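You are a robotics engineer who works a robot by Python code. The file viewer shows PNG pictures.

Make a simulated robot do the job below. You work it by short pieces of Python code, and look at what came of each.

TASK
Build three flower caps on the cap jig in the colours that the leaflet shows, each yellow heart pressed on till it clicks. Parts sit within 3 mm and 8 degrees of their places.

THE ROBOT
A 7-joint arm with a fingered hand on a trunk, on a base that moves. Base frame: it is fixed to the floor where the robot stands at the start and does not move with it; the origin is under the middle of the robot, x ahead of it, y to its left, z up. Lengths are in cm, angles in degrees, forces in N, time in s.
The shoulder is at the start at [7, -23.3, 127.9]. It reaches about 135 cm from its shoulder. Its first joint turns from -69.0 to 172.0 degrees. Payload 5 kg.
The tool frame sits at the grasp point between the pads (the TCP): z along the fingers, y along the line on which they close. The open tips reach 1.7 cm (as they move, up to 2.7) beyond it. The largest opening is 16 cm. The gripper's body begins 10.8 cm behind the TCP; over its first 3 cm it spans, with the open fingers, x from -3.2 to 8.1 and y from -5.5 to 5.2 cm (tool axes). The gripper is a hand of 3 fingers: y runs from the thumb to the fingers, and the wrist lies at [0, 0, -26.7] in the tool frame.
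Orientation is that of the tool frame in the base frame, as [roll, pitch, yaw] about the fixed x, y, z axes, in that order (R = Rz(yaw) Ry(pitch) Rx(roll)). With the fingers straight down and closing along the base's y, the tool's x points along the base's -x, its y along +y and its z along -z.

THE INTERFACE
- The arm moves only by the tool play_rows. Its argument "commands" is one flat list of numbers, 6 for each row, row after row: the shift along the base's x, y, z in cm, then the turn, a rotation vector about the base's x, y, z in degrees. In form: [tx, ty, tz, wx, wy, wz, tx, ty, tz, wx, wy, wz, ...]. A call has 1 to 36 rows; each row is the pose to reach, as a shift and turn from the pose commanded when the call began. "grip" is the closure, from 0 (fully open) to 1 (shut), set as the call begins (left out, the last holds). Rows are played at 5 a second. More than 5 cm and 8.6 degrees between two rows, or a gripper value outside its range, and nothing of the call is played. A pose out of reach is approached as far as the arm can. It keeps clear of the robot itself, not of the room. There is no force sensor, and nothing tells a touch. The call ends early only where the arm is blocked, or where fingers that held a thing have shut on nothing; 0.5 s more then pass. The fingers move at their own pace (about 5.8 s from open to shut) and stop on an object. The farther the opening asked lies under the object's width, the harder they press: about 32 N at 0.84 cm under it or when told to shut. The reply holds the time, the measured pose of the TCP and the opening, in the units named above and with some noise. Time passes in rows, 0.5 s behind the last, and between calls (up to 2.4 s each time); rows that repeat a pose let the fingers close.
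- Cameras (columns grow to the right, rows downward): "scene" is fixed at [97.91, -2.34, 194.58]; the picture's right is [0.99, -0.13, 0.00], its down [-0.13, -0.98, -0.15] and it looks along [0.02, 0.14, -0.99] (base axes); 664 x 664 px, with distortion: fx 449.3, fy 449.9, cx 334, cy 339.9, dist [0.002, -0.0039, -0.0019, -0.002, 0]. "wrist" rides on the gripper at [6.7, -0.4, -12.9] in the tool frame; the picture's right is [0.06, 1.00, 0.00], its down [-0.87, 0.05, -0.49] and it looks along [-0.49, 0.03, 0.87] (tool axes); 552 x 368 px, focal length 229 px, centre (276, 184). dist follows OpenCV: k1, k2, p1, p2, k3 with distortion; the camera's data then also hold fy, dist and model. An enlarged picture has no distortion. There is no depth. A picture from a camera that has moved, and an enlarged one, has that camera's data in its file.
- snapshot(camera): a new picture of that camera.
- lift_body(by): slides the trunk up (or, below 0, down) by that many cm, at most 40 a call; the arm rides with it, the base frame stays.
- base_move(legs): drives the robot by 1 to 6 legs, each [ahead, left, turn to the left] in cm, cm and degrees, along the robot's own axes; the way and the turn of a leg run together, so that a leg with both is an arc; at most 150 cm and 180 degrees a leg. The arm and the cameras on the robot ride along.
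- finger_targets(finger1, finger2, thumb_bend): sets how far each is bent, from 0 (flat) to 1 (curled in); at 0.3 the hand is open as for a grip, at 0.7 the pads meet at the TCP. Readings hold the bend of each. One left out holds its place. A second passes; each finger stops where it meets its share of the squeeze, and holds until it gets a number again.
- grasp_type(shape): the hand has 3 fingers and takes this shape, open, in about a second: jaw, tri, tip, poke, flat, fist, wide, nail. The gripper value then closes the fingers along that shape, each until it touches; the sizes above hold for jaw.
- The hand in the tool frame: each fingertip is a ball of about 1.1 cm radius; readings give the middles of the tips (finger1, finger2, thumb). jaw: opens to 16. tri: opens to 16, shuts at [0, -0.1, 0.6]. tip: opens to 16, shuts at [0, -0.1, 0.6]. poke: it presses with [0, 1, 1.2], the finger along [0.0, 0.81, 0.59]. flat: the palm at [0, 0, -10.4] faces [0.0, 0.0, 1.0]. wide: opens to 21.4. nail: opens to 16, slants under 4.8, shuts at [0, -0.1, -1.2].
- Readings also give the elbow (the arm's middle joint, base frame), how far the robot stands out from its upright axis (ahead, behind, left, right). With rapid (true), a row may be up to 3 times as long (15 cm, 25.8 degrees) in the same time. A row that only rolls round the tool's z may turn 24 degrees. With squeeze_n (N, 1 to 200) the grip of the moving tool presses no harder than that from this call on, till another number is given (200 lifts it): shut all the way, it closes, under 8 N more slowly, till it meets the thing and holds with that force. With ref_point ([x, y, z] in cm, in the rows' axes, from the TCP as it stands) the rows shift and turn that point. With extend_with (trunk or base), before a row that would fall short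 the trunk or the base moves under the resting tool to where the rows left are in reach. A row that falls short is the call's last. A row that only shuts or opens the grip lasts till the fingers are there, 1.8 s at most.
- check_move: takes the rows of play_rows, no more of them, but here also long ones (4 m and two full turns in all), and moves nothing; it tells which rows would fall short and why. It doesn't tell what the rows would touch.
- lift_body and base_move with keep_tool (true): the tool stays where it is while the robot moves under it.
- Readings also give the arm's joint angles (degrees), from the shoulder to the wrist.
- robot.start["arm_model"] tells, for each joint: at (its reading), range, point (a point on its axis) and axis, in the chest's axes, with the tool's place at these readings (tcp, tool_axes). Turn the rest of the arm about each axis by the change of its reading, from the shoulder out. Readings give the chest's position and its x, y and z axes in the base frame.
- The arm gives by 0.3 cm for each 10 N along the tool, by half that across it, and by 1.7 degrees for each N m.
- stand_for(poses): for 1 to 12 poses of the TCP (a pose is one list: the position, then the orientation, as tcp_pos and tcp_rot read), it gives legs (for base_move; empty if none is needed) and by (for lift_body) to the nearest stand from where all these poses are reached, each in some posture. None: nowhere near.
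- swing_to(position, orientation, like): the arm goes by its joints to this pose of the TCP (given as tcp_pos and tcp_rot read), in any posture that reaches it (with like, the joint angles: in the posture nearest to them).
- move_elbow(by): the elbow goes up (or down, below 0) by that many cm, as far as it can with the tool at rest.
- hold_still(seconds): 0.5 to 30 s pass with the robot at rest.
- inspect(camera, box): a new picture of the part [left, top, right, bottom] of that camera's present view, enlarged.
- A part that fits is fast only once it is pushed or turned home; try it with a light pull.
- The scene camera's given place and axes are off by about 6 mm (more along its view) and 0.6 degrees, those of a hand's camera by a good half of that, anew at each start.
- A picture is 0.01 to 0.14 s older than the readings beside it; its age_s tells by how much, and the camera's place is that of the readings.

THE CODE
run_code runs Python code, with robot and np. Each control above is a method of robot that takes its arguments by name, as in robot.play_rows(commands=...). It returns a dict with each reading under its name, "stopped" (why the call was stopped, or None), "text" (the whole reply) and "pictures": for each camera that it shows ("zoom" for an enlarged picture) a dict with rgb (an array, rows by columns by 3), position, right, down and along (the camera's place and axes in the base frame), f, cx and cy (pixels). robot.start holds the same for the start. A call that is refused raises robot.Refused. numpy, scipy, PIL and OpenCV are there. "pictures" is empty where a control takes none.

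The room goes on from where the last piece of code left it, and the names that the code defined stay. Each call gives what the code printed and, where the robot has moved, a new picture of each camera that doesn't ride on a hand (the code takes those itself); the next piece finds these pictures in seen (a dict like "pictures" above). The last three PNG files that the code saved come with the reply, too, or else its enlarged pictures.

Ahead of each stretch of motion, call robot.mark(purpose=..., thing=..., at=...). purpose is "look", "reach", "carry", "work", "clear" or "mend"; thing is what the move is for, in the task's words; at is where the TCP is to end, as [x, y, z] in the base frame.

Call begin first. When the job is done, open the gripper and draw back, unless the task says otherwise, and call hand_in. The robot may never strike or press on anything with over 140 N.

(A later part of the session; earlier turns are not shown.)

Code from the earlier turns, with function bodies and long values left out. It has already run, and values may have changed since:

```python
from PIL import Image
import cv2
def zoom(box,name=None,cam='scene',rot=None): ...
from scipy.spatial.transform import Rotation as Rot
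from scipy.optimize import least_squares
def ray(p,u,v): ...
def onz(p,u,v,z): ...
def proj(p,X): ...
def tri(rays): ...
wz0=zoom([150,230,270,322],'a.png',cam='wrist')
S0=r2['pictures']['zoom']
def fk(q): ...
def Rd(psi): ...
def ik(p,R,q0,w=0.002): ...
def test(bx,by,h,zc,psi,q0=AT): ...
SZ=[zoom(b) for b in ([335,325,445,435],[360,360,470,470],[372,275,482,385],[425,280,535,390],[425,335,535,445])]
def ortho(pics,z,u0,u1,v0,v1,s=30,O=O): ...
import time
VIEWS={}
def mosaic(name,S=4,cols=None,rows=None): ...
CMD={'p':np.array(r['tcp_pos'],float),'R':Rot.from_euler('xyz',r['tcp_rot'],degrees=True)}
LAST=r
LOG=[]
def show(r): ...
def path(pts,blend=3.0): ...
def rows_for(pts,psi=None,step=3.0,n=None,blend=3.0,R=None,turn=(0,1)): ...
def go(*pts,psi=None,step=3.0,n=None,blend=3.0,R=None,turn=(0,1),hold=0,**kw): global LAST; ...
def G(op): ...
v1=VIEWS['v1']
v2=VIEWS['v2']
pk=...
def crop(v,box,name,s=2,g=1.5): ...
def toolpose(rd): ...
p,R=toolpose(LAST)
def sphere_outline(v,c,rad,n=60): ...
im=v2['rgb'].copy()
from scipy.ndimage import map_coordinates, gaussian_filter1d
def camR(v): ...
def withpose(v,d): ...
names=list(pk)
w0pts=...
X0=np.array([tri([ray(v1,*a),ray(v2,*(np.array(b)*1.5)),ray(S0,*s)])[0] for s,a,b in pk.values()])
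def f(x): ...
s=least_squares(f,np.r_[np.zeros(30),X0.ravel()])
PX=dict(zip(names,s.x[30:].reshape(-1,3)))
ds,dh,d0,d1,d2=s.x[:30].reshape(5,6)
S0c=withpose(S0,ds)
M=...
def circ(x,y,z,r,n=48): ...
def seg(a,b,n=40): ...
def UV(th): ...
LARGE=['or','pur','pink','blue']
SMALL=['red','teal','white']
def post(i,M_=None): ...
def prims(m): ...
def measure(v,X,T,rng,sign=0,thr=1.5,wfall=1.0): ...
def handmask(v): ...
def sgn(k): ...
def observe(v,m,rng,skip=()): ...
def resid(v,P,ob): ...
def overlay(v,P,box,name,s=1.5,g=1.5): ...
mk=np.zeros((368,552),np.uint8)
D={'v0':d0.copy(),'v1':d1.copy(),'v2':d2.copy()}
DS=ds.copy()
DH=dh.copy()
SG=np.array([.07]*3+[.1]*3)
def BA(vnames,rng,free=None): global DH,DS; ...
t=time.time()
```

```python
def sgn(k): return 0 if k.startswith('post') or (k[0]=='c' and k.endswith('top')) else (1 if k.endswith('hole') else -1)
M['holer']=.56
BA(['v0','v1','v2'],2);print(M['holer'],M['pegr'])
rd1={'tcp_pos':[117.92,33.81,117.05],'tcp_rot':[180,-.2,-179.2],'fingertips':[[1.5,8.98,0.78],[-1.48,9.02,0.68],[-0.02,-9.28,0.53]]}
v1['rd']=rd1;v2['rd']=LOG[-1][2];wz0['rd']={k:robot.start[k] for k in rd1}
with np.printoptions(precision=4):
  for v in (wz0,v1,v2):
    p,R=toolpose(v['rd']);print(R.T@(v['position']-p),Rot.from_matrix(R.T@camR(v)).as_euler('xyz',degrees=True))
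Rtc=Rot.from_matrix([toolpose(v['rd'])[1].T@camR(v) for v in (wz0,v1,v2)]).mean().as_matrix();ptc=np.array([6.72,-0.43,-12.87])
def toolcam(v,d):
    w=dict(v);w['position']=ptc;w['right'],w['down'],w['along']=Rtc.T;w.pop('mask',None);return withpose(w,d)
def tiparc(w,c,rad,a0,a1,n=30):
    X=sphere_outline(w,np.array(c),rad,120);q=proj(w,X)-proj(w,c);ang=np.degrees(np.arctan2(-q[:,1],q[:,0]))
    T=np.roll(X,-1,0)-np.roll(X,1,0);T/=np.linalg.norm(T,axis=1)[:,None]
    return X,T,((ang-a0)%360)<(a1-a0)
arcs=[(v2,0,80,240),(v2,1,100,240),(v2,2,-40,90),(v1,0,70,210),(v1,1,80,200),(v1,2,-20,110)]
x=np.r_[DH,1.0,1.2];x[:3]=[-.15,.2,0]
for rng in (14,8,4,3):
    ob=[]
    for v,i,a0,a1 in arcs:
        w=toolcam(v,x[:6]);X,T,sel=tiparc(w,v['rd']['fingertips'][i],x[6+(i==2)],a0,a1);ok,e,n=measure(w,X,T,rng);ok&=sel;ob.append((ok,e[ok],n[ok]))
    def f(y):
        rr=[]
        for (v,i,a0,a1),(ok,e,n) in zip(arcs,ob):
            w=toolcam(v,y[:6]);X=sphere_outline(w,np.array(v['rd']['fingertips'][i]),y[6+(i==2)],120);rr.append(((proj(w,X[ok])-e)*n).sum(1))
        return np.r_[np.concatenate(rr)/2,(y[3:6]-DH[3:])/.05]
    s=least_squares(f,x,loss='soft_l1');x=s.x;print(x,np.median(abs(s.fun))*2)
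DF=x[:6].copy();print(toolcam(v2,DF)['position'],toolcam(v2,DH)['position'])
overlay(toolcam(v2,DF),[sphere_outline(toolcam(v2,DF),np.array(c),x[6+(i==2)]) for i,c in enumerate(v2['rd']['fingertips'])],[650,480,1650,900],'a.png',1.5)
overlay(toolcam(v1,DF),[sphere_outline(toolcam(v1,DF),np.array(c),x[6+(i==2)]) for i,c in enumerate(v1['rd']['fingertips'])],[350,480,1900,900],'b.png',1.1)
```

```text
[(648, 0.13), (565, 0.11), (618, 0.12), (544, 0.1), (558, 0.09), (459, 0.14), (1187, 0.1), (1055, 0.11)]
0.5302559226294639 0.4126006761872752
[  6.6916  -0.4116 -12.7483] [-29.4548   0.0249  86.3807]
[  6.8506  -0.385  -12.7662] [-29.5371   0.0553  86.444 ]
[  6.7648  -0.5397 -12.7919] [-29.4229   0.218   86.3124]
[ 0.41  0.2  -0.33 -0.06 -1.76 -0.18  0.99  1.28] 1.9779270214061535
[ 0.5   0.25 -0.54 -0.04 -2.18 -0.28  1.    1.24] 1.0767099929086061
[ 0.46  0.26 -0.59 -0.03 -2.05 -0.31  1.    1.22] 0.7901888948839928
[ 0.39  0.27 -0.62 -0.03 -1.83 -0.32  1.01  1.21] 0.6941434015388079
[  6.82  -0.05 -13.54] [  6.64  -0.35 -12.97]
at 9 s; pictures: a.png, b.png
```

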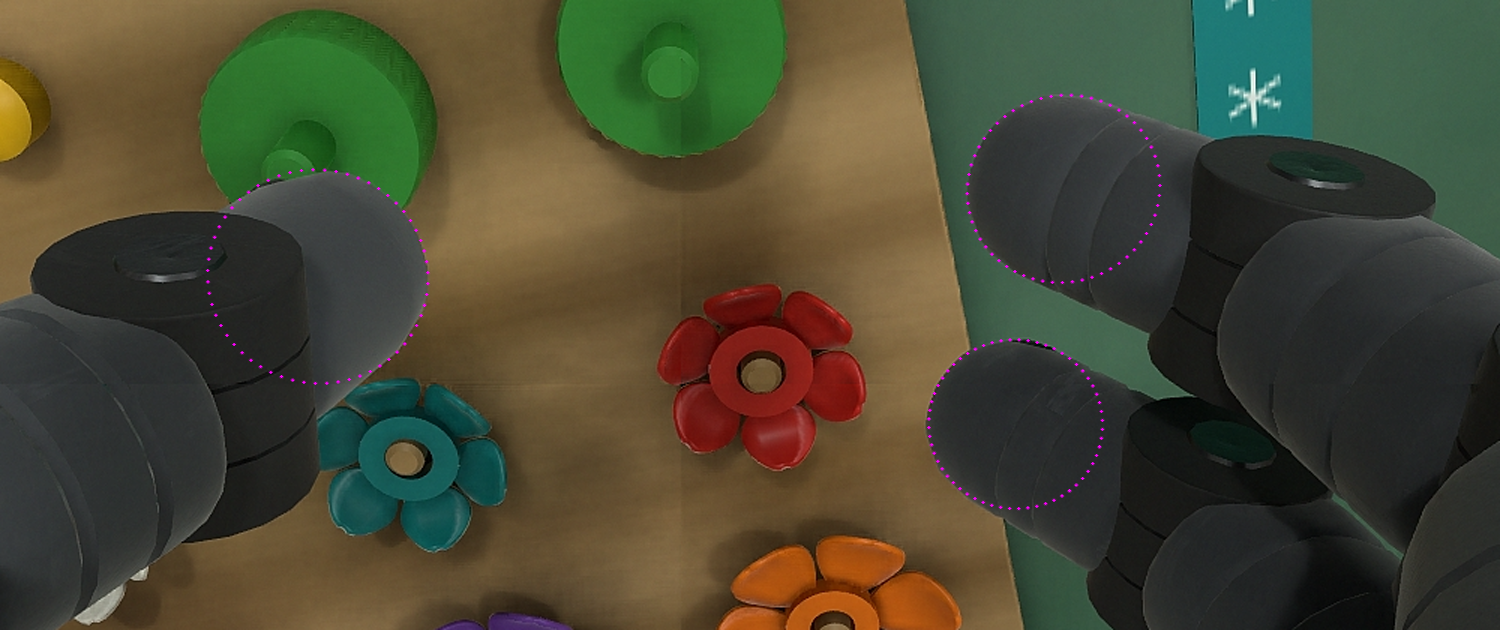

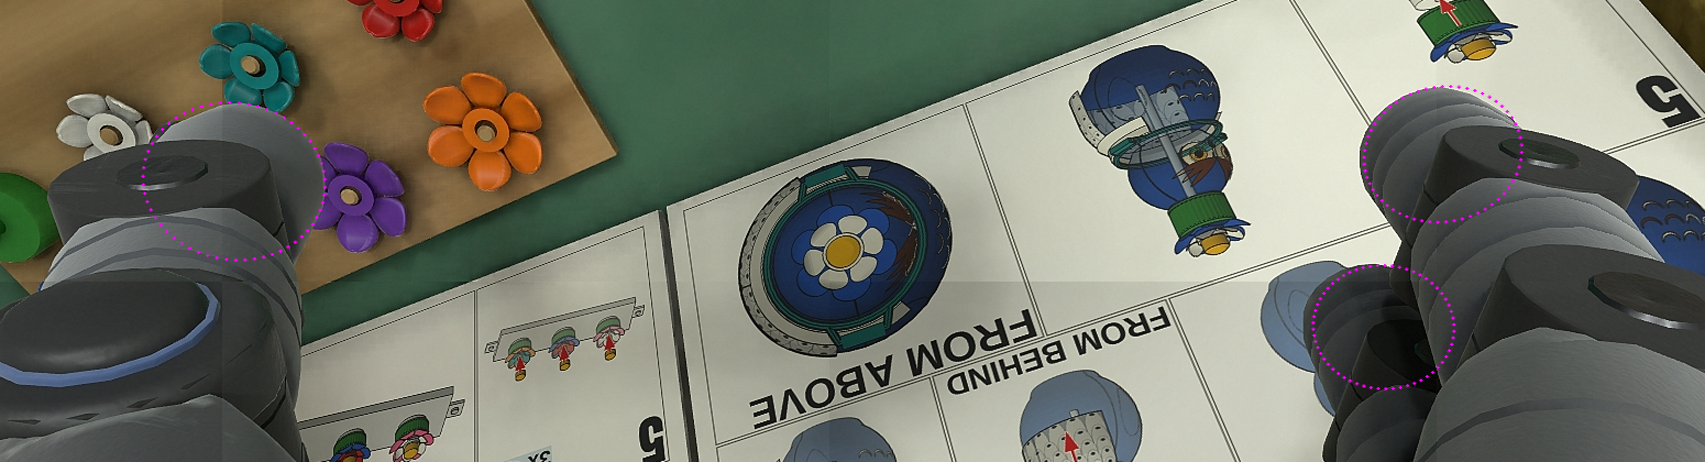

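```python
def fit_tips(v,sets,x0=(0.2,0,0.2)):
    w=toolcam(v,np.r_[0,0,0,DH[3:]]);x=np.r_[x0,1.0]
    for rng in (14,8,4,3):
        ob=[]
        for i,a0,a1 in sets:
            X,T,sel=tiparc(w,np.array(v['rd']['fingertips'][i])+x[:3],x[3],a0,a1);ok,e,n=measure(w,X,T,rng);ok&=sel;ob.append((ok,e[ok],n[ok]))
        def f(y): return np.concatenate([((proj(w,sphere_outline(w,np.array(v['rd']['fingertips'][i])+y[:3],y[3],120)[ok])-e)*n).sum(1) for (i,_,_),(ok,e,n) in zip(sets,ob)])
        s=least_squares(f,x,loss='soft_l1');x=s.x
    return x,np.median(abs(s.fun))
print(fit_tips(v2,[(0,100,240),(1,100,240)]))
print(fit_tips(v1,[(0,100,200),(1,100,200)]))
x=np.r_[0,.2,-.3,1.0,1.2]
for rng in (14,8,5):
    ob=[]
    for v,i,a0,a1 in arcs:
        w=toolcam(v,np.r_[x[:3],DH[3:]]);X,T,sel=tiparc(w,v['rd']['fingertips'][i],x[3+(i==2)],a0,a1);ok,e,n=measure(w,X,T,rng);ok&=sel;ob.append((ok,e[ok],n[ok]))
    def f(y,raw=False):
        rr=[]
        for (v,i,a0,a1),(ok,e,n) in zip(arcs,ob):
            w=toolcam(v,np.r_[y[:3],DH[3:]]);X=sphere_outline(w,np.array(v['rd']['fingertips'][i]),y[3+(i==2)],120);rr.append(((proj(w,X[ok])-e)*n).sum(1))
        return rr if raw else np.concatenate(rr)/2
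    s=least_squares(f,x,loss='soft_l1');x=s.x
print(x,toolcam(v2,np.r_[x[:3],DH[3:]])['position']);[print(r[::4]) for r in f(x,True)]
crop(v2,[1240,510,1640,900],'a.png',3,2.5);crop(v2,[640,560,1000,880],'b.png',3,2.5)
```

```text
(array([0.01, 0.02, 0.48, 1.  ]), np.float64(0.42322021768612833))
(array([-0.14,  0.17,  0.86,  0.99]), np.float64(1.0291837312133398))
[-0.09  0.27 -0.73  1.01  1.21] [  6.84  -0.53 -13.64]
[-0.03 -0.42  0.19 -0.86 -0.17  0.56  0.45  0.59  1.21  2.04  1.57  1.7   0.91 -0.37]
[ 2.71  1.43  2.01  0.72  0.76  0.91 -0.17 -0.49 -0.84 -0.57  0.05 -2.14]
[ 0.19  0.85 -0.45 -1.25 -1.2  -2.05 -2.63 -2.15 -1.88 -2.37 -3.49]
[-1.4  -3.09 -3.77 -3.57 -3.46 -3.03 -2.56 -1.94 -1.28 -0.37  0.7   0.84]
[ 2.95  2.01  1.23  1.61  1.19  0.67  0.16 -0.29 -0.63 -0.42 -0.81]
[-4.71 -1.5   0.72  1.41  2.17  2.37  2.48  2.82  2.39  2.45  2.94]
at 9 s; pictures: a.png, b.png
```

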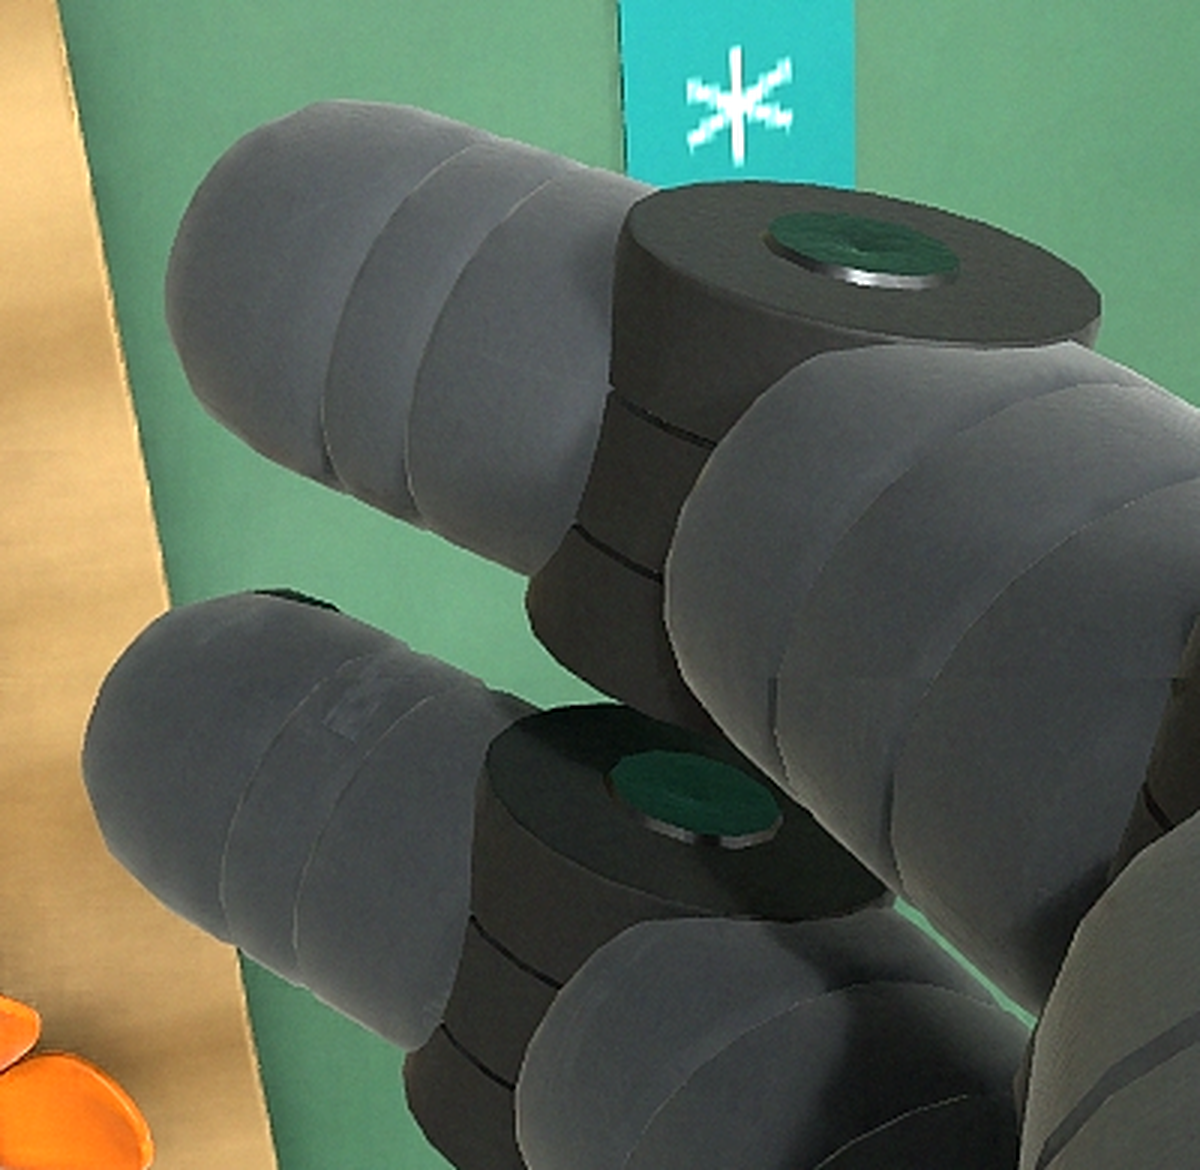

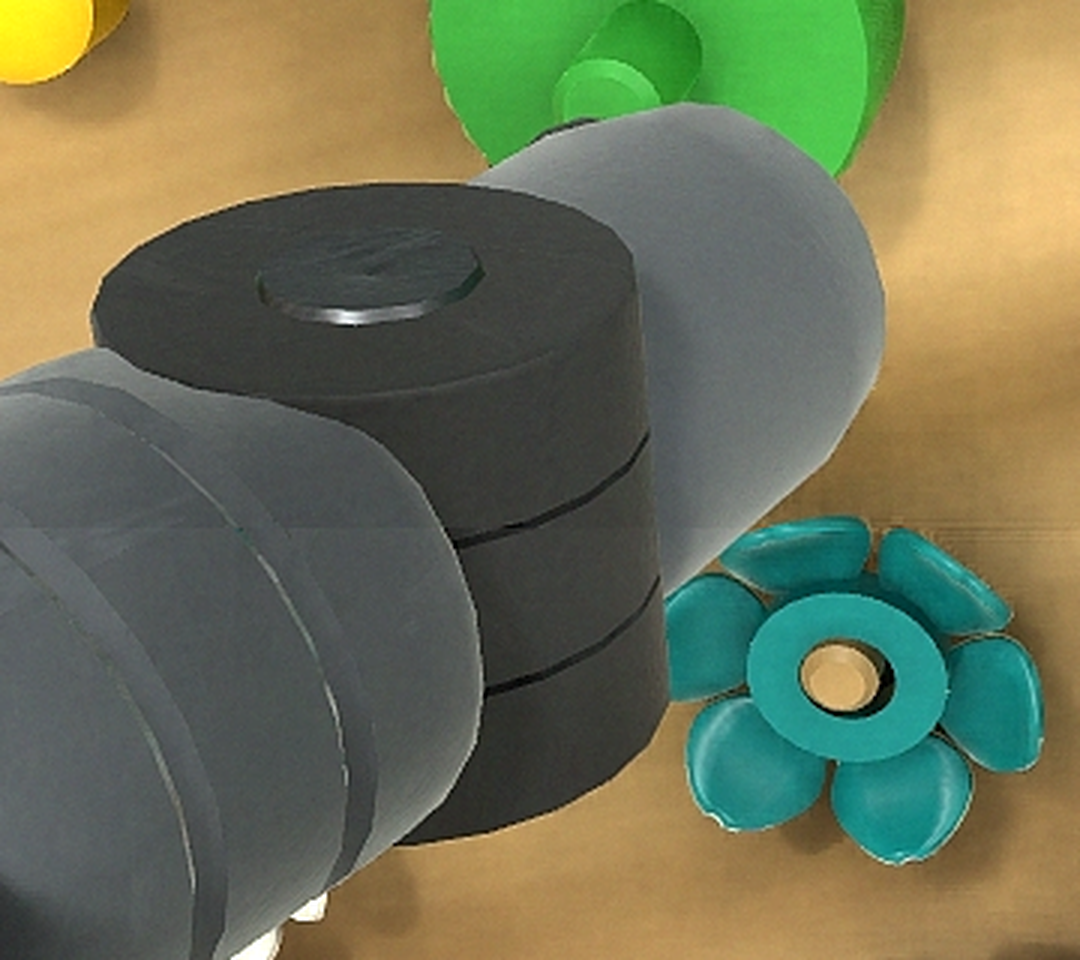

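```python
def fit_hand(arcs,x):
    for rng in (10,6,4):
        ob=[]
        for v,i,a0,a1 in arcs:
            w=toolcam(v,np.r_[x[:3],DH[3:]]);X,T,sel=tiparc(w,v['rd']['fingertips'][i],1+.2*(i==2),a0,a1);ok,e,n=measure(w,X,T,rng);ok&=sel;ob.append((ok,e[ok],n[ok]))
        def f(y):
            rr=[]
            for (v,i,a0,a1),(ok,e,n) in zip(arcs,ob):
                w=toolcam(v,np.r_[y[:3],DH[3:]]);X=sphere_outline(w,np.array(v['rd']['fingertips'][i]),.99+.2*(i==2),120);rr.append(((proj(w,X[ok])-e)*n).sum(1))
            return np.concatenate(rr)
        s=least_squares(f,x,loss='soft_l1');x=s.x
    return x,toolcam(v,np.r_[x[:3],DH[3:]])['position'],np.median(abs(s.fun))
print(fit_hand(arcs[:3],x[:3]));print(fit_hand(arcs[3:],x[:3]))
PTC=np.array([6.8,-0.5,-13.55])
def truetcp(k):
    w=withpose(VIEWS[k],DH+D[k]);R=camR(w)@(Rtc@Rot.from_rotvec(np.radians(DH[3:])).as_matrix()).T
    return w['position']-R@PTC,R
v1['cmd']=(np.array(rd1['tcp_pos']),Rot.from_euler('xyz',rd1['tcp_rot'],degrees=True));v2['cmd']=LOG[-1][:2]
for k in ('v1','v2'):
    p,R=truetcp(k);c=VIEWS[k]['cmd'];print(k,p,p-c[0],np.degrees((Rot.from_matrix(R)*c[1].inv()).as_rotvec()))
# focal check
for k in ('v1','v2'):
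    v=VIEWS[k];ob=observe(withpose(v,DH+D[k]),M,2);P=prims(M)
    def f(y):
        w=withpose(v,y[:6]);w['f']=v['f']*(1+y[6]/100);return resid(w,P,ob)
    print(least_squares(f,np.r_[DH+D[k],0],loss='cauchy',f_scale=.5).x)
```

```text
(array([-0.07,  0.28, -0.71]), array([  6.82,  -0.5 , -13.63]), np.float64(0.5801715805815344))
(array([-0.14,  0.29, -0.78]), array([  6.84,  -0.58, -13.69]), np.float64(0.8012216899330744))
v1 [117.98  33.97 116.41] [ 0.06  0.16 -0.64] [-0.04 -0.05 -0.04]
v2 [116.68  11.5   96.41] [-0.12  0.1  -0.59] [-0.08 -0.19 -0.03]
[ 0.04  0.2  -0.01  0.02 -0.19 -0.14 -0.18]
[ 0.1   0.11  0.02 -0.04 -0.3  -0.06 -0.14]
at 9 s; pictures: none, as the robot has not moved
```

```python
PTC=np.array([6.82,-0.52,-13.65]);OFF=np.array([-0.1,0.12,-0.7])
def at(xy,z,psi,hold=(0,0)):
    R=Rd(psi);return np.array([xy[0],xy[1],z])-R@np.array([hold[0],hold[1],0])-OFF
def XY(k): return np.array([M[k+'x'],M[k+'y']])
GONE=set()
def locate(name,S=4,skip=()):
    v=mosaic(name,S);v['fl']=v['rgb'].astype(np.float32);handmask(v);v['rd']=LOG[-1][2];v['cmd']=(CMD['p'].copy(),CMD['R']);v['skip']=tuple(GONE)+tuple(skip)
    d=np.zeros(6);P=prims(M)
    for rng in (10,5,2.5,2):
        ob=observe(withpose(v,DH+d),M,rng,v['skip']);c=rng/4
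        def f(y):
            r=resid(withpose(v,DH+y),P,ob);return np.r_[np.sign(r)*np.sqrt(np.log1p((r/c)**2))*c/1.5,y/SG]
        d=least_squares(f,d).x
    r=resid(withpose(v,DH+d),P,ob);D[name]=d
    p,R=truetcp(name);v['tcp']=(p,R)
    print(name,'n',len(r),'med %.2f'%np.median(abs(r)),'d',d,'tcp',p,'off',p-CMD['p'],'rot',np.degrees((Rot.from_matrix(R)*CMD['R'].inv()).as_rotvec()))
    return withpose(v,DH+d)
def intool(w,X): p,R=w['tcp'];return R.T@(np.array(X)-p)
tgt=at(XY('c1'),84.9,0,(0,.18))
robot.mark(purpose='reach',thing='green cap',at=tgt.tolist())
go(tgt+[0,0,1.8],psi=0,grip=G(4.9),step=2.2)
w=locate('v3');print(intool(w,[*XY('c1'),M['capz']]))
overlay(w,[p[0] for p in prims(M).values()],[0,0,2208,1472],'a.png',.7)
```

```text
t 10.4 pos [116.93, 10.91, 87.49] rot [-179.8, 0.1, -179.9] open 4.76 tips [[1.52, 3.6, 0.56], [-1.54, 3.55, 0.64], [0.02, -3.66, 0.57]] stop None | cmd [117.22  10.95  87.4 ] q [106.3, 8.8, -115.1, 110.5, -63.8, 7.1, 100.5] chest [54.96, 0.06, 127.84]
v3 n 792 med 0.18 d [ 0.01 -0.    0.    0.04  0.02  0.  ] tcp [117.09  11.05  86.72] off [-0.14  0.1  -0.68] rot [-0.22 -0.21  0.08]
[-0.03  0.2   2.06]
at 10 s; pictures: scene, a.png
```

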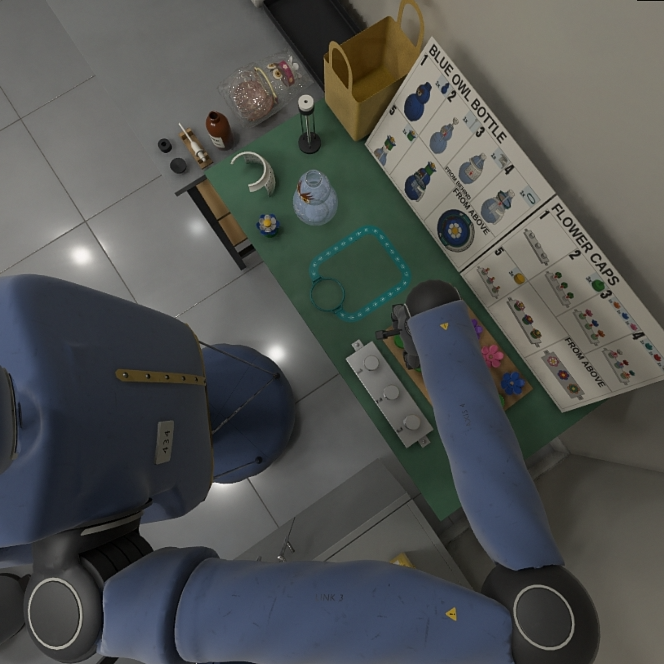

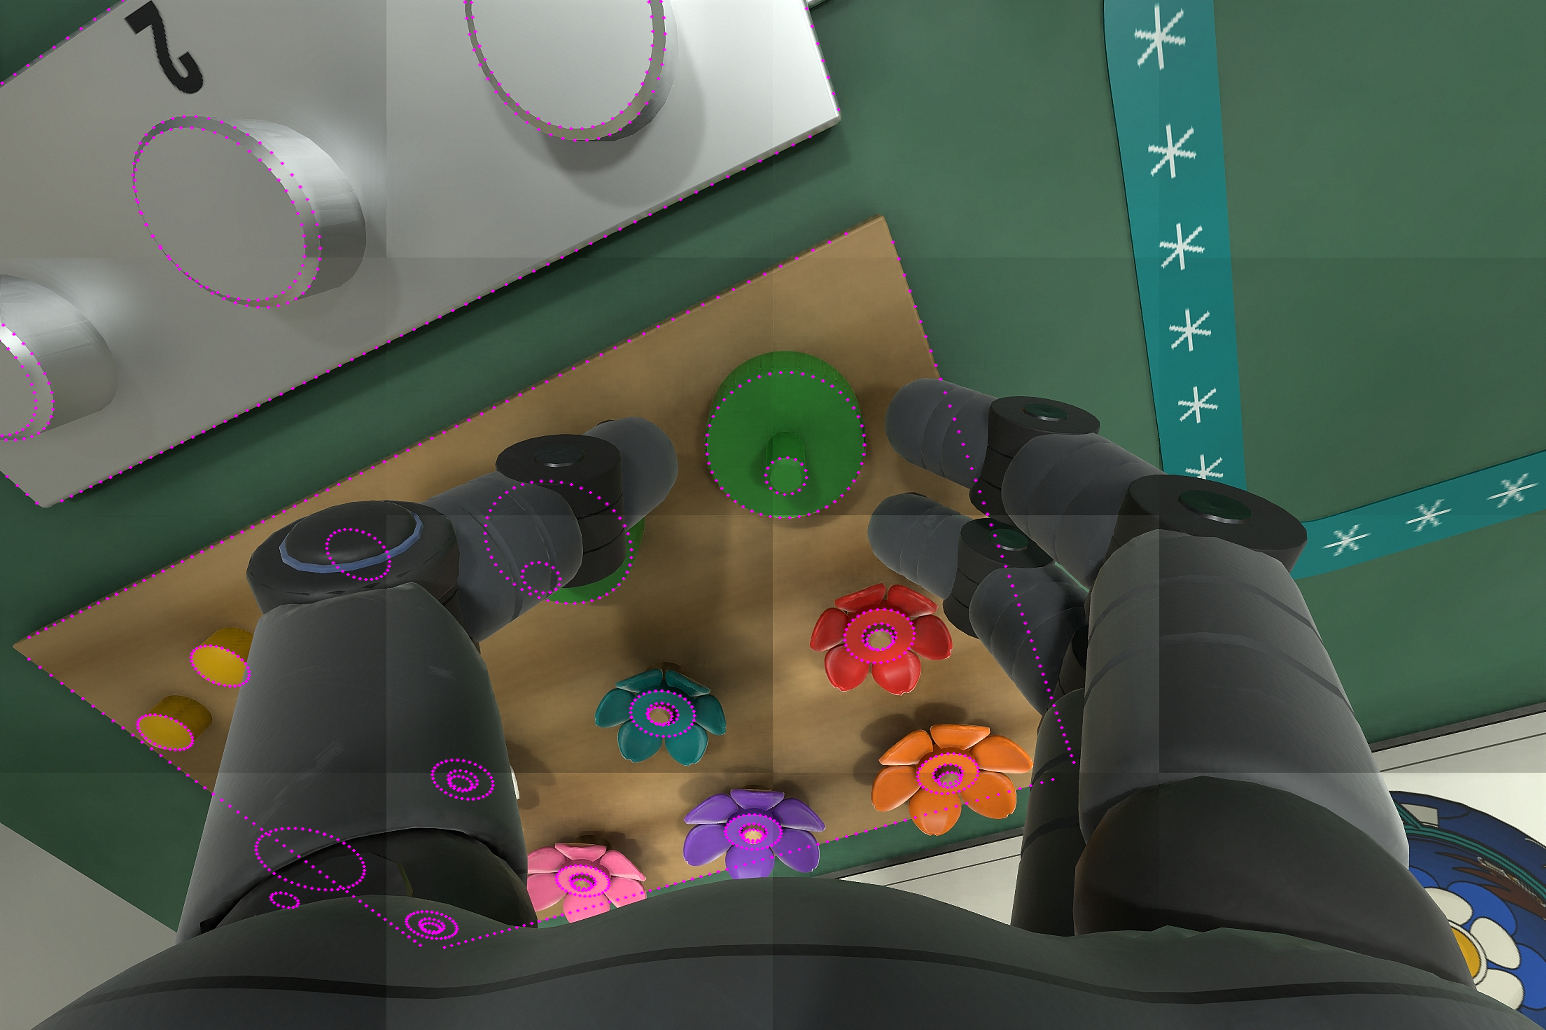

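```python
print(fit_hand([(VIEWS['v3'],0,80,240),(VIEWS['v3'],1,100,240),(VIEWS['v3'],2,-40,90)],x[:3]))
def grip(g,n=1,**kw):
    global LAST
    r=robot.play_rows(commands=[0.0]*6*n,grip=g,**kw);LAST=r;LOG.append((CMD['p'].copy(),CMD['R'],{k:v for k,v in r.items() if k!='pictures'}));show(r);return r
go(tgt+[.03,.02,0],n=3)
r=grip(1,n=2,squeeze_n=10)
GONE.add('c1')
w=locate('v4')
def fitpart(w,circles,p0,R0=np.eye(3),rngs=(10,5,2.5,2),tiltsig=3,zsig=.5):
    # circles: (dz,r,sign,n)
    x=np.r_[p0,0,0]
    def pts(x):
        R=Rot.from_rotvec(np.radians([x[3],x[4],0])).as_matrix()@R0;out=[]
        for dz,rr,sg,n in circles:
            X,T=circ(0,0,dz,rr,n);out.append((X@R.T+x[:3],T@R.T))
        return out
    for rng in rngs:
        ob=[measure(w,X,T,rng,c[2],thr=.8) for (X,T),c in zip(pts(x),circles)];c=rng/4
        def f(y,raw=False):
            r=np.concatenate([((proj(w,X[ok])-e[ok])*n[ok]).sum(1) for (X,T),(ok,e,n) in zip(pts(y),ob)])
            return r if raw else np.r_[np.sign(r)*np.sqrt(np.log1p((r/c)**2))*c,y[3:]/tiltsig,(y[2]-p0[2])/zsig]
        x=least_squares(f,x).x
    r=f(x,True);print('part',x,'n',len(r),'med %.2f'%np.median(abs(r)),'in tool',intool(w,x[:3]))
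    return x,[p[0] for p in pts(x)]
CAP=[(0,M['capr'],0,90),(M['stz']-M['capz'],M['str'],-1,30)]
xc,P=fitpart(w,CAP,[*XY('c1'),M['capz']])
overlay(w,P,[800,430,1500,900],'a.png',2,2)
```

```text
(array([-0.01,  0.31, -1.14]), array([  7.01,  -0.46, -14.01]), np.float64(1.1627562385720585))
t 11.3 pos [116.94, 11.05, 85.71] rot [-179.8, 0.1, -179.9] open 4.76 tips [[1.52, 3.6, 0.56], [-1.54, 3.55, 0.64], [0.02, -3.66, 0.57]] stop None | cmd [117.25  10.97  85.6 ] q [104.9, 8.5, -115.8, 109.9, -63.5, 5.8, 100.1] chest [54.98, 0.06, 127.84]
t 12.5 pos [117.04, 11.11, 85.73] rot [-179.9, 0.1, -179.9] open 3.53 tips [[1.54, 2.84, 0.58], [-1.48, 2.8, 0.56], [0.05, -2.79, 0.5]] stop None | cmd [117.25  10.97  85.6 ] q [104.9, 8.5, -115.8, 109.8, -63.4, 5.8, 100.1] chest [54.97, 0.06, 127.84]
v4 n 584 med 0.16 d [-0.04 -0.08  0.16  0.01  0.02 -0.02] tcp [117.17  11.21  84.87] off [-0.08  0.24 -0.73] rot [-0.19 -0.17  0.1 ]
part [117.1   11.43  84.76   1.77  -0.09] n 76 med 0.41 in tool [0.07 0.23 0.11]
at 13 s; pictures: scene, a.png
```

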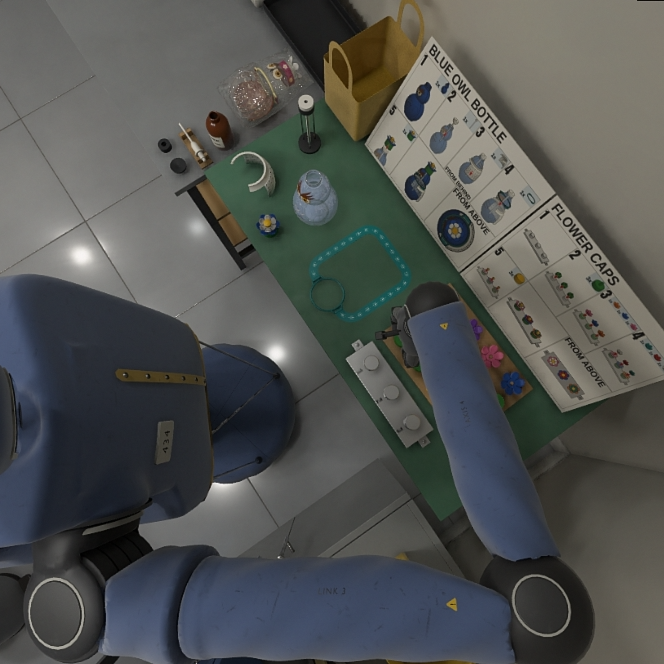

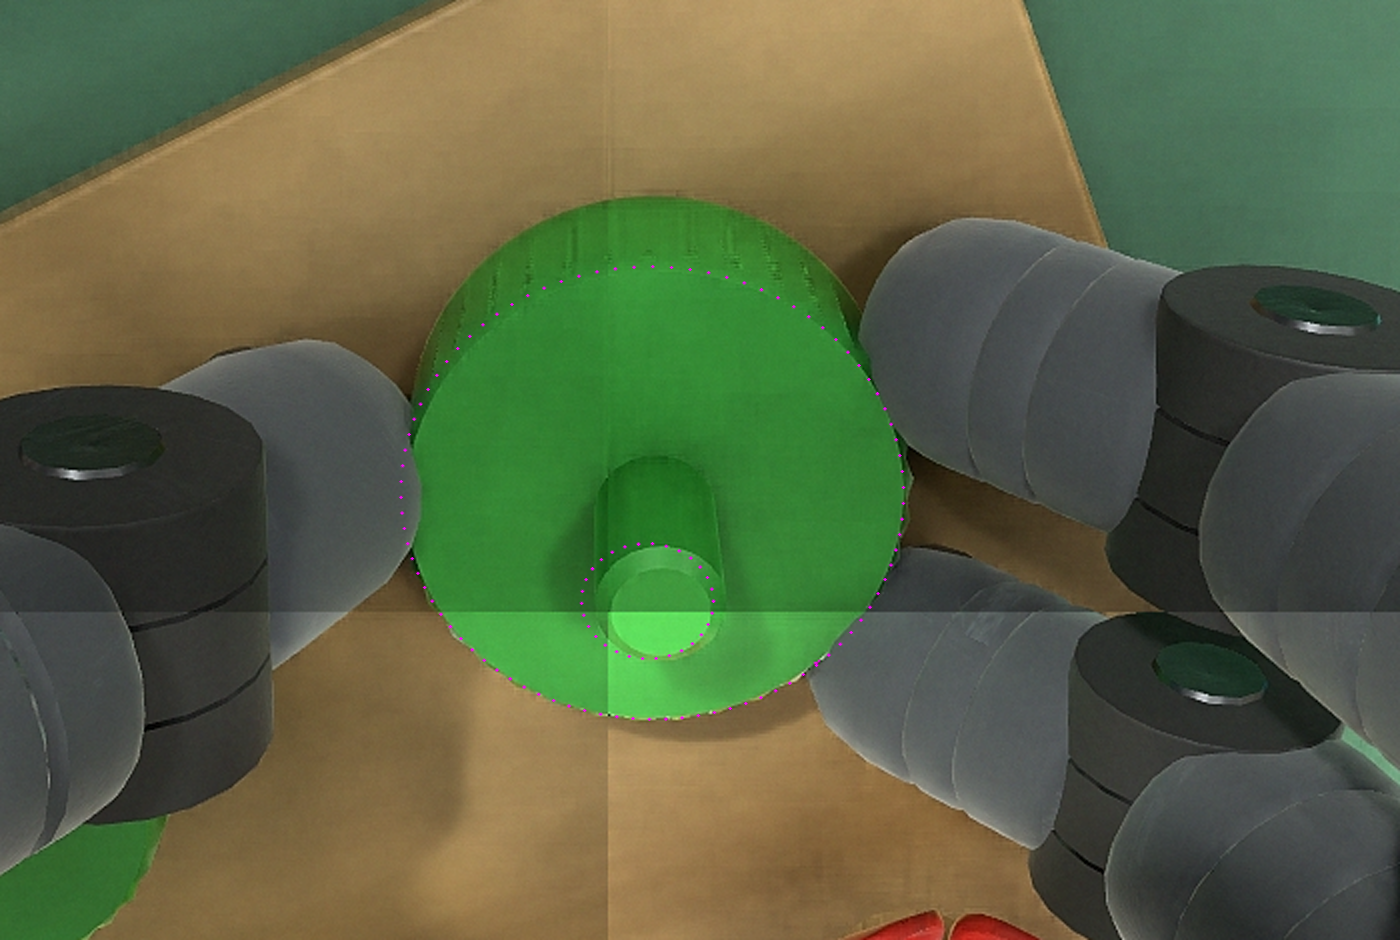

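```python
def centre(w,box=(214,120,352,212)):
    p=dict(robot.inspect(camera='wrist',box=list(box))['pictures']['zoom'])
    for k in ('position','right','down','along','tcp','rd'): p[k]=w[k]
    p['fl']=p['rgb'].astype(np.float32)
    return p
def greymask(p,grow=5,lim=.2):
    a=cv2.GaussianBlur(p['rgb'],(0,0),1).astype(int);mx=a.max(2);mn=a.min(2)
    m=((mx-mn<lim*mx+2)).astype(np.uint8);m=cv2.morphologyEx(m,cv2.MORPH_OPEN,np.ones((7,7),np.uint8))
    p['mask']=cv2.dilate(m,np.ones((2*grow+1,)*2,np.uint8))>0
_hm=handmask
def handmask(v):
    _hm(v)
    for i in range(552,v['mask'].shape[1],552): v['mask'][:,i-8:i+8]=True
    for j in range(368,v['mask'].shape[0],368): v['mask'][j-8:j+8]=True
for k in ('v1','v2','v3','v4'): handmask(VIEWS[k])
c=centre(w);greymask(c)
CAP=[(0,M['capr'],0,90),(1.7,.41,-1,40),(1.6,.5,-1,30)]
xc,P=fitpart(c,CAP,[117.1,11.45,84.75],rngs=(8,4,2.5,2))
p,R=w['tcp']
overlay(c,P+[sphere_outline(c,p+R@f_,1+.2*(i==2),30) for i,f_ in enumerate(LAST['fingertips'])],[0,0,552,368],'a.png',2.5,1.3)
```

```text
part [117.18  11.47  84.64  -0.72   0.01] n 111 med 0.35 in tool [-0.01  0.27  0.23]
at 13 s; pictures: a.png
```

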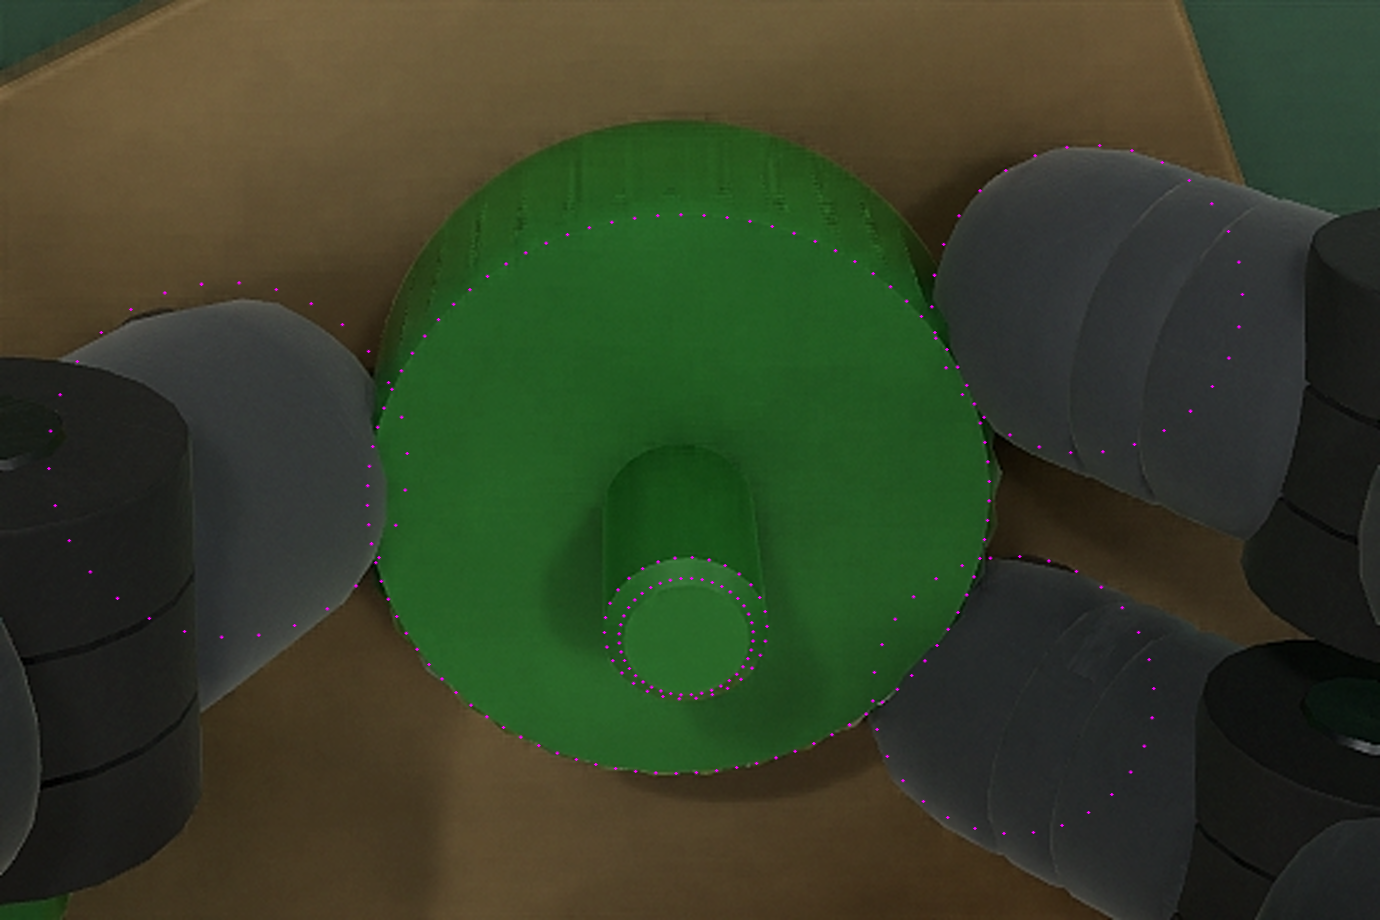

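```python
CAP=[(0,M['capr'],0,90),(1.72,.38,-1,40),(1.6,.5,-1,30)]
H=intool(w,xc[:3]);OFF=np.array([-0.12,0.14,-0.7])
def place_cmd(xy,z,psi,H): return np.array([xy[0],xy[1],z])-Rd(psi)@H-OFF
robot.mark(purpose='carry',thing='green cap',at=place_cmd(post(1),85.65,0,H).tolist())
hv=place_cmd(post(1),87.5,0,H)
go(CMD['p']+[0,0,4.5],hv+[0,0,1.6],hv,blend=2.5,step=2.6)
def held(w,circles,H,mask=True,**kw):
    c=centre(w)
    if mask: greymask(c)
    p,R=w['tcp'];x,P=fitpart(c,circles,p+R@H,**kw);return x,P,c
w=locate('v5',skip=('post1','postR1'))
xc,P,c=held(w,CAP,H,mask=False,rngs=(6,3,2));print('err',xc[:2]-post(1)[:2])
overlay(w,[p[0] for p in prims(M).values()]+P,[0,0,2208,1472],'a.png',.6)
```

```text
t 14.8 pos [108.23, 5.99, 88.54] rot [179.9, 0.2, -179.9] open 3.53 tips [[1.54, 2.84, 0.58], [-1.48, 2.8, 0.56], [0.05, -2.79, 0.5]] stop None | cmd [108.56   6.02  88.43] q [107.9, 12.9, -114.3, 124.3, -64.1, 3.2, 109.2] chest [54.91, -0.02, 127.79]
v5 n 335 med 0.25 d [-0.12 -0.14  0.07  0.06 -0.04 -0.02] tcp [108.49   6.26  87.81] off [-0.07  0.25 -0.62] rot [-0.15 -0.04  0.  ]
part [108.49   6.54  87.61  -1.02  -0.24] n 141 med 0.18 in tool [-0.01  0.28  0.2 ]
err [0.04 0.11]
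at 15 s; pictures: scene, a.png
```

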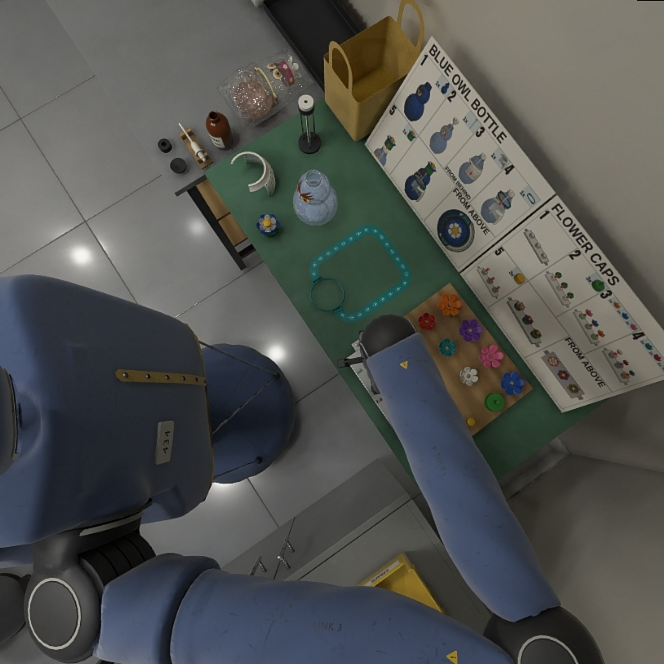

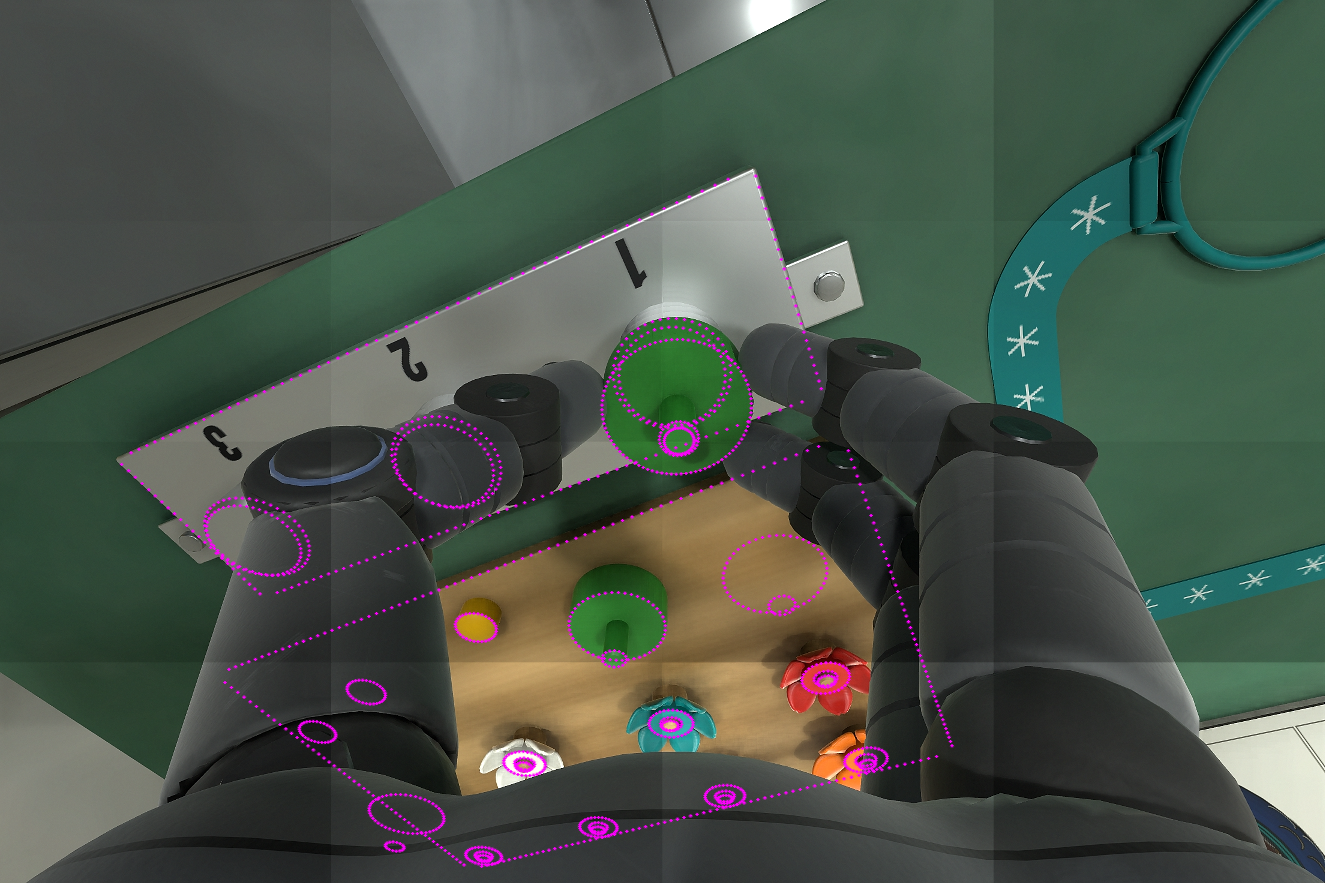

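```python
def tiltoff(x,dz): return Rot.from_rotvec(np.radians([x[3],x[4],0])).apply([0,0,dz])[:2]
e=np.r_[xc[:2]+tiltoff(xc,-1.7)-post(1)[:2],0]
p0=CMD['p'].copy()
go(p0-e+[0,0,-.35],p0-e+[0,0,85.58-xc[2]],n=5,blend=.2)
w=locate('v6',skip=('post1','postR1'))
xc,P,c=held(w,CAP,H,mask=False,rngs=(8,4,2));print('err',xc[:2]-post(1)[:2])
overlay(c,P,[0,0,552,368],'a.png',2,1.3)
```

```text
t 16.1 pos [108.28, 6.09, 86.65] rot [179.8, 0.2, -179.9] open 3.54 tips [[1.54, 2.84, 0.58], [-1.48, 2.8, 0.56], [0.02, -2.74, 0.4]] stop None | cmd [108.51   5.94  86.4 ] q [106.2, 12.7, -115.2, 123.8, -63.8, 1.3, 108.7] chest [54.89, -0.02, 127.8]
v6 n 292 med 0.33 d [-0.05 -0.08  0.1   0.08 -0.01  0.06] tcp [108.45   6.21  85.9 ] off [-0.05  0.27 -0.51] rot [-0.01  0.01  0.04]
part [108.45   6.49  85.72  -0.57   0.1 ] n 138 med 0.21 in tool [-0.    0.28  0.17]
err [0.   0.06]
at 16 s; pictures: scene, a.png
```

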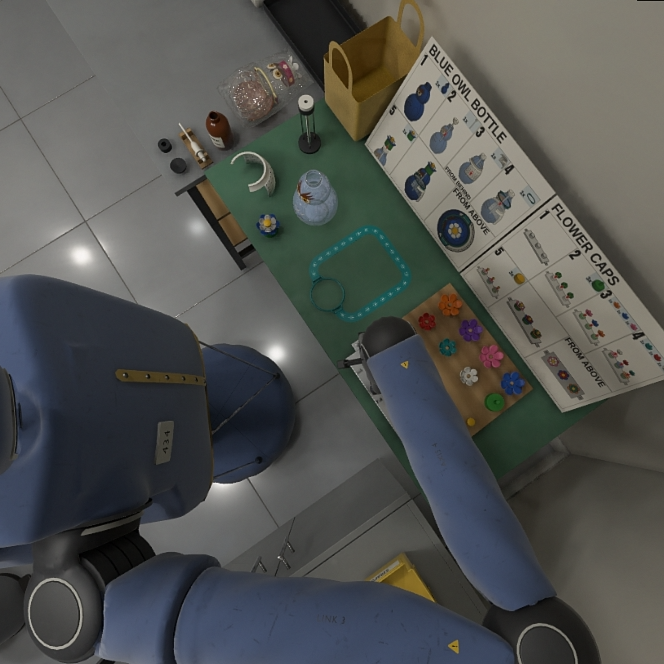

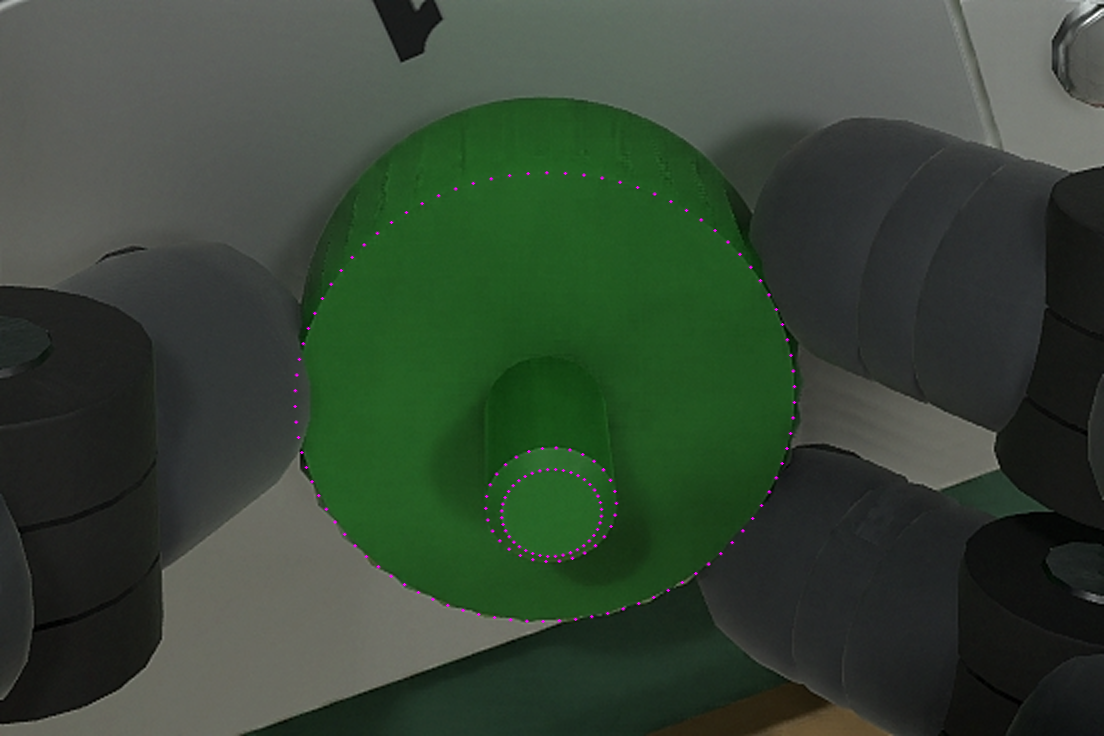

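```python
robot.mark(purpose='clear',thing='green cap',at=(CMD['p']+[0,0,4.5]).tolist())
grip(G(4.9))
OFF=np.array([-0.12,0.14,-0.68])
tgt=at(XY('c2'),84.87,0,(0,.2))
robot.mark(purpose='reach',thing='green cap',at=tgt.tolist())
go(CMD['p']+[0,0,5.2],[tgt[0],tgt[1],CMD['p'][2]+4.4],tgt,blend=2.2,step=2.6)
w=locate('v7',skip=('post1','postR1'));print(intool(w,[*XY('c2'),M['capz']]))
overlay(w,[p[0] for p in prims(M).values()],[0,0,2208,1472],'a.png',.5)
```

```text
t 17.3 pos [108.2, 6.13, 86.52] rot [179.9, 0.2, -179.9] open 4.87 tips [[1.44, 3.48, 0.59], [-1.47, 3.53, 0.49], [0.05, -3.56, 0.48]] stop None | cmd [108.51   5.94  86.4 ] q [106.1, 12.6, -115.2, 123.8, -63.8, 1.3, 108.7] chest [54.91, -0.02, 127.79]
t 20.4 pos [120.54, 4.65, 85.58] rot [179.9, 0.2, -179.9] open 4.88 tips [[1.44, 3.48, 0.59], [-1.47, 3.53, 0.49], [0.05, -3.56, 0.48]] stop None | cmd [120.71   4.58  85.55] q [105.7, 14.6, -118.1, 109.8, -62.7, 6.2, 93.7] chest [54.95, -0.04, 127.82]
v7 n 479 med 0.18 d [-0.02 -0.1   0.01 -0.07  0.02  0.03] tcp [120.73   4.76  84.88] off [ 0.02  0.18 -0.67] rot [-0.05 -0.03  0.09]
[0.14 0.16 0.22]
at 20 s; pictures: scene, a.png
```

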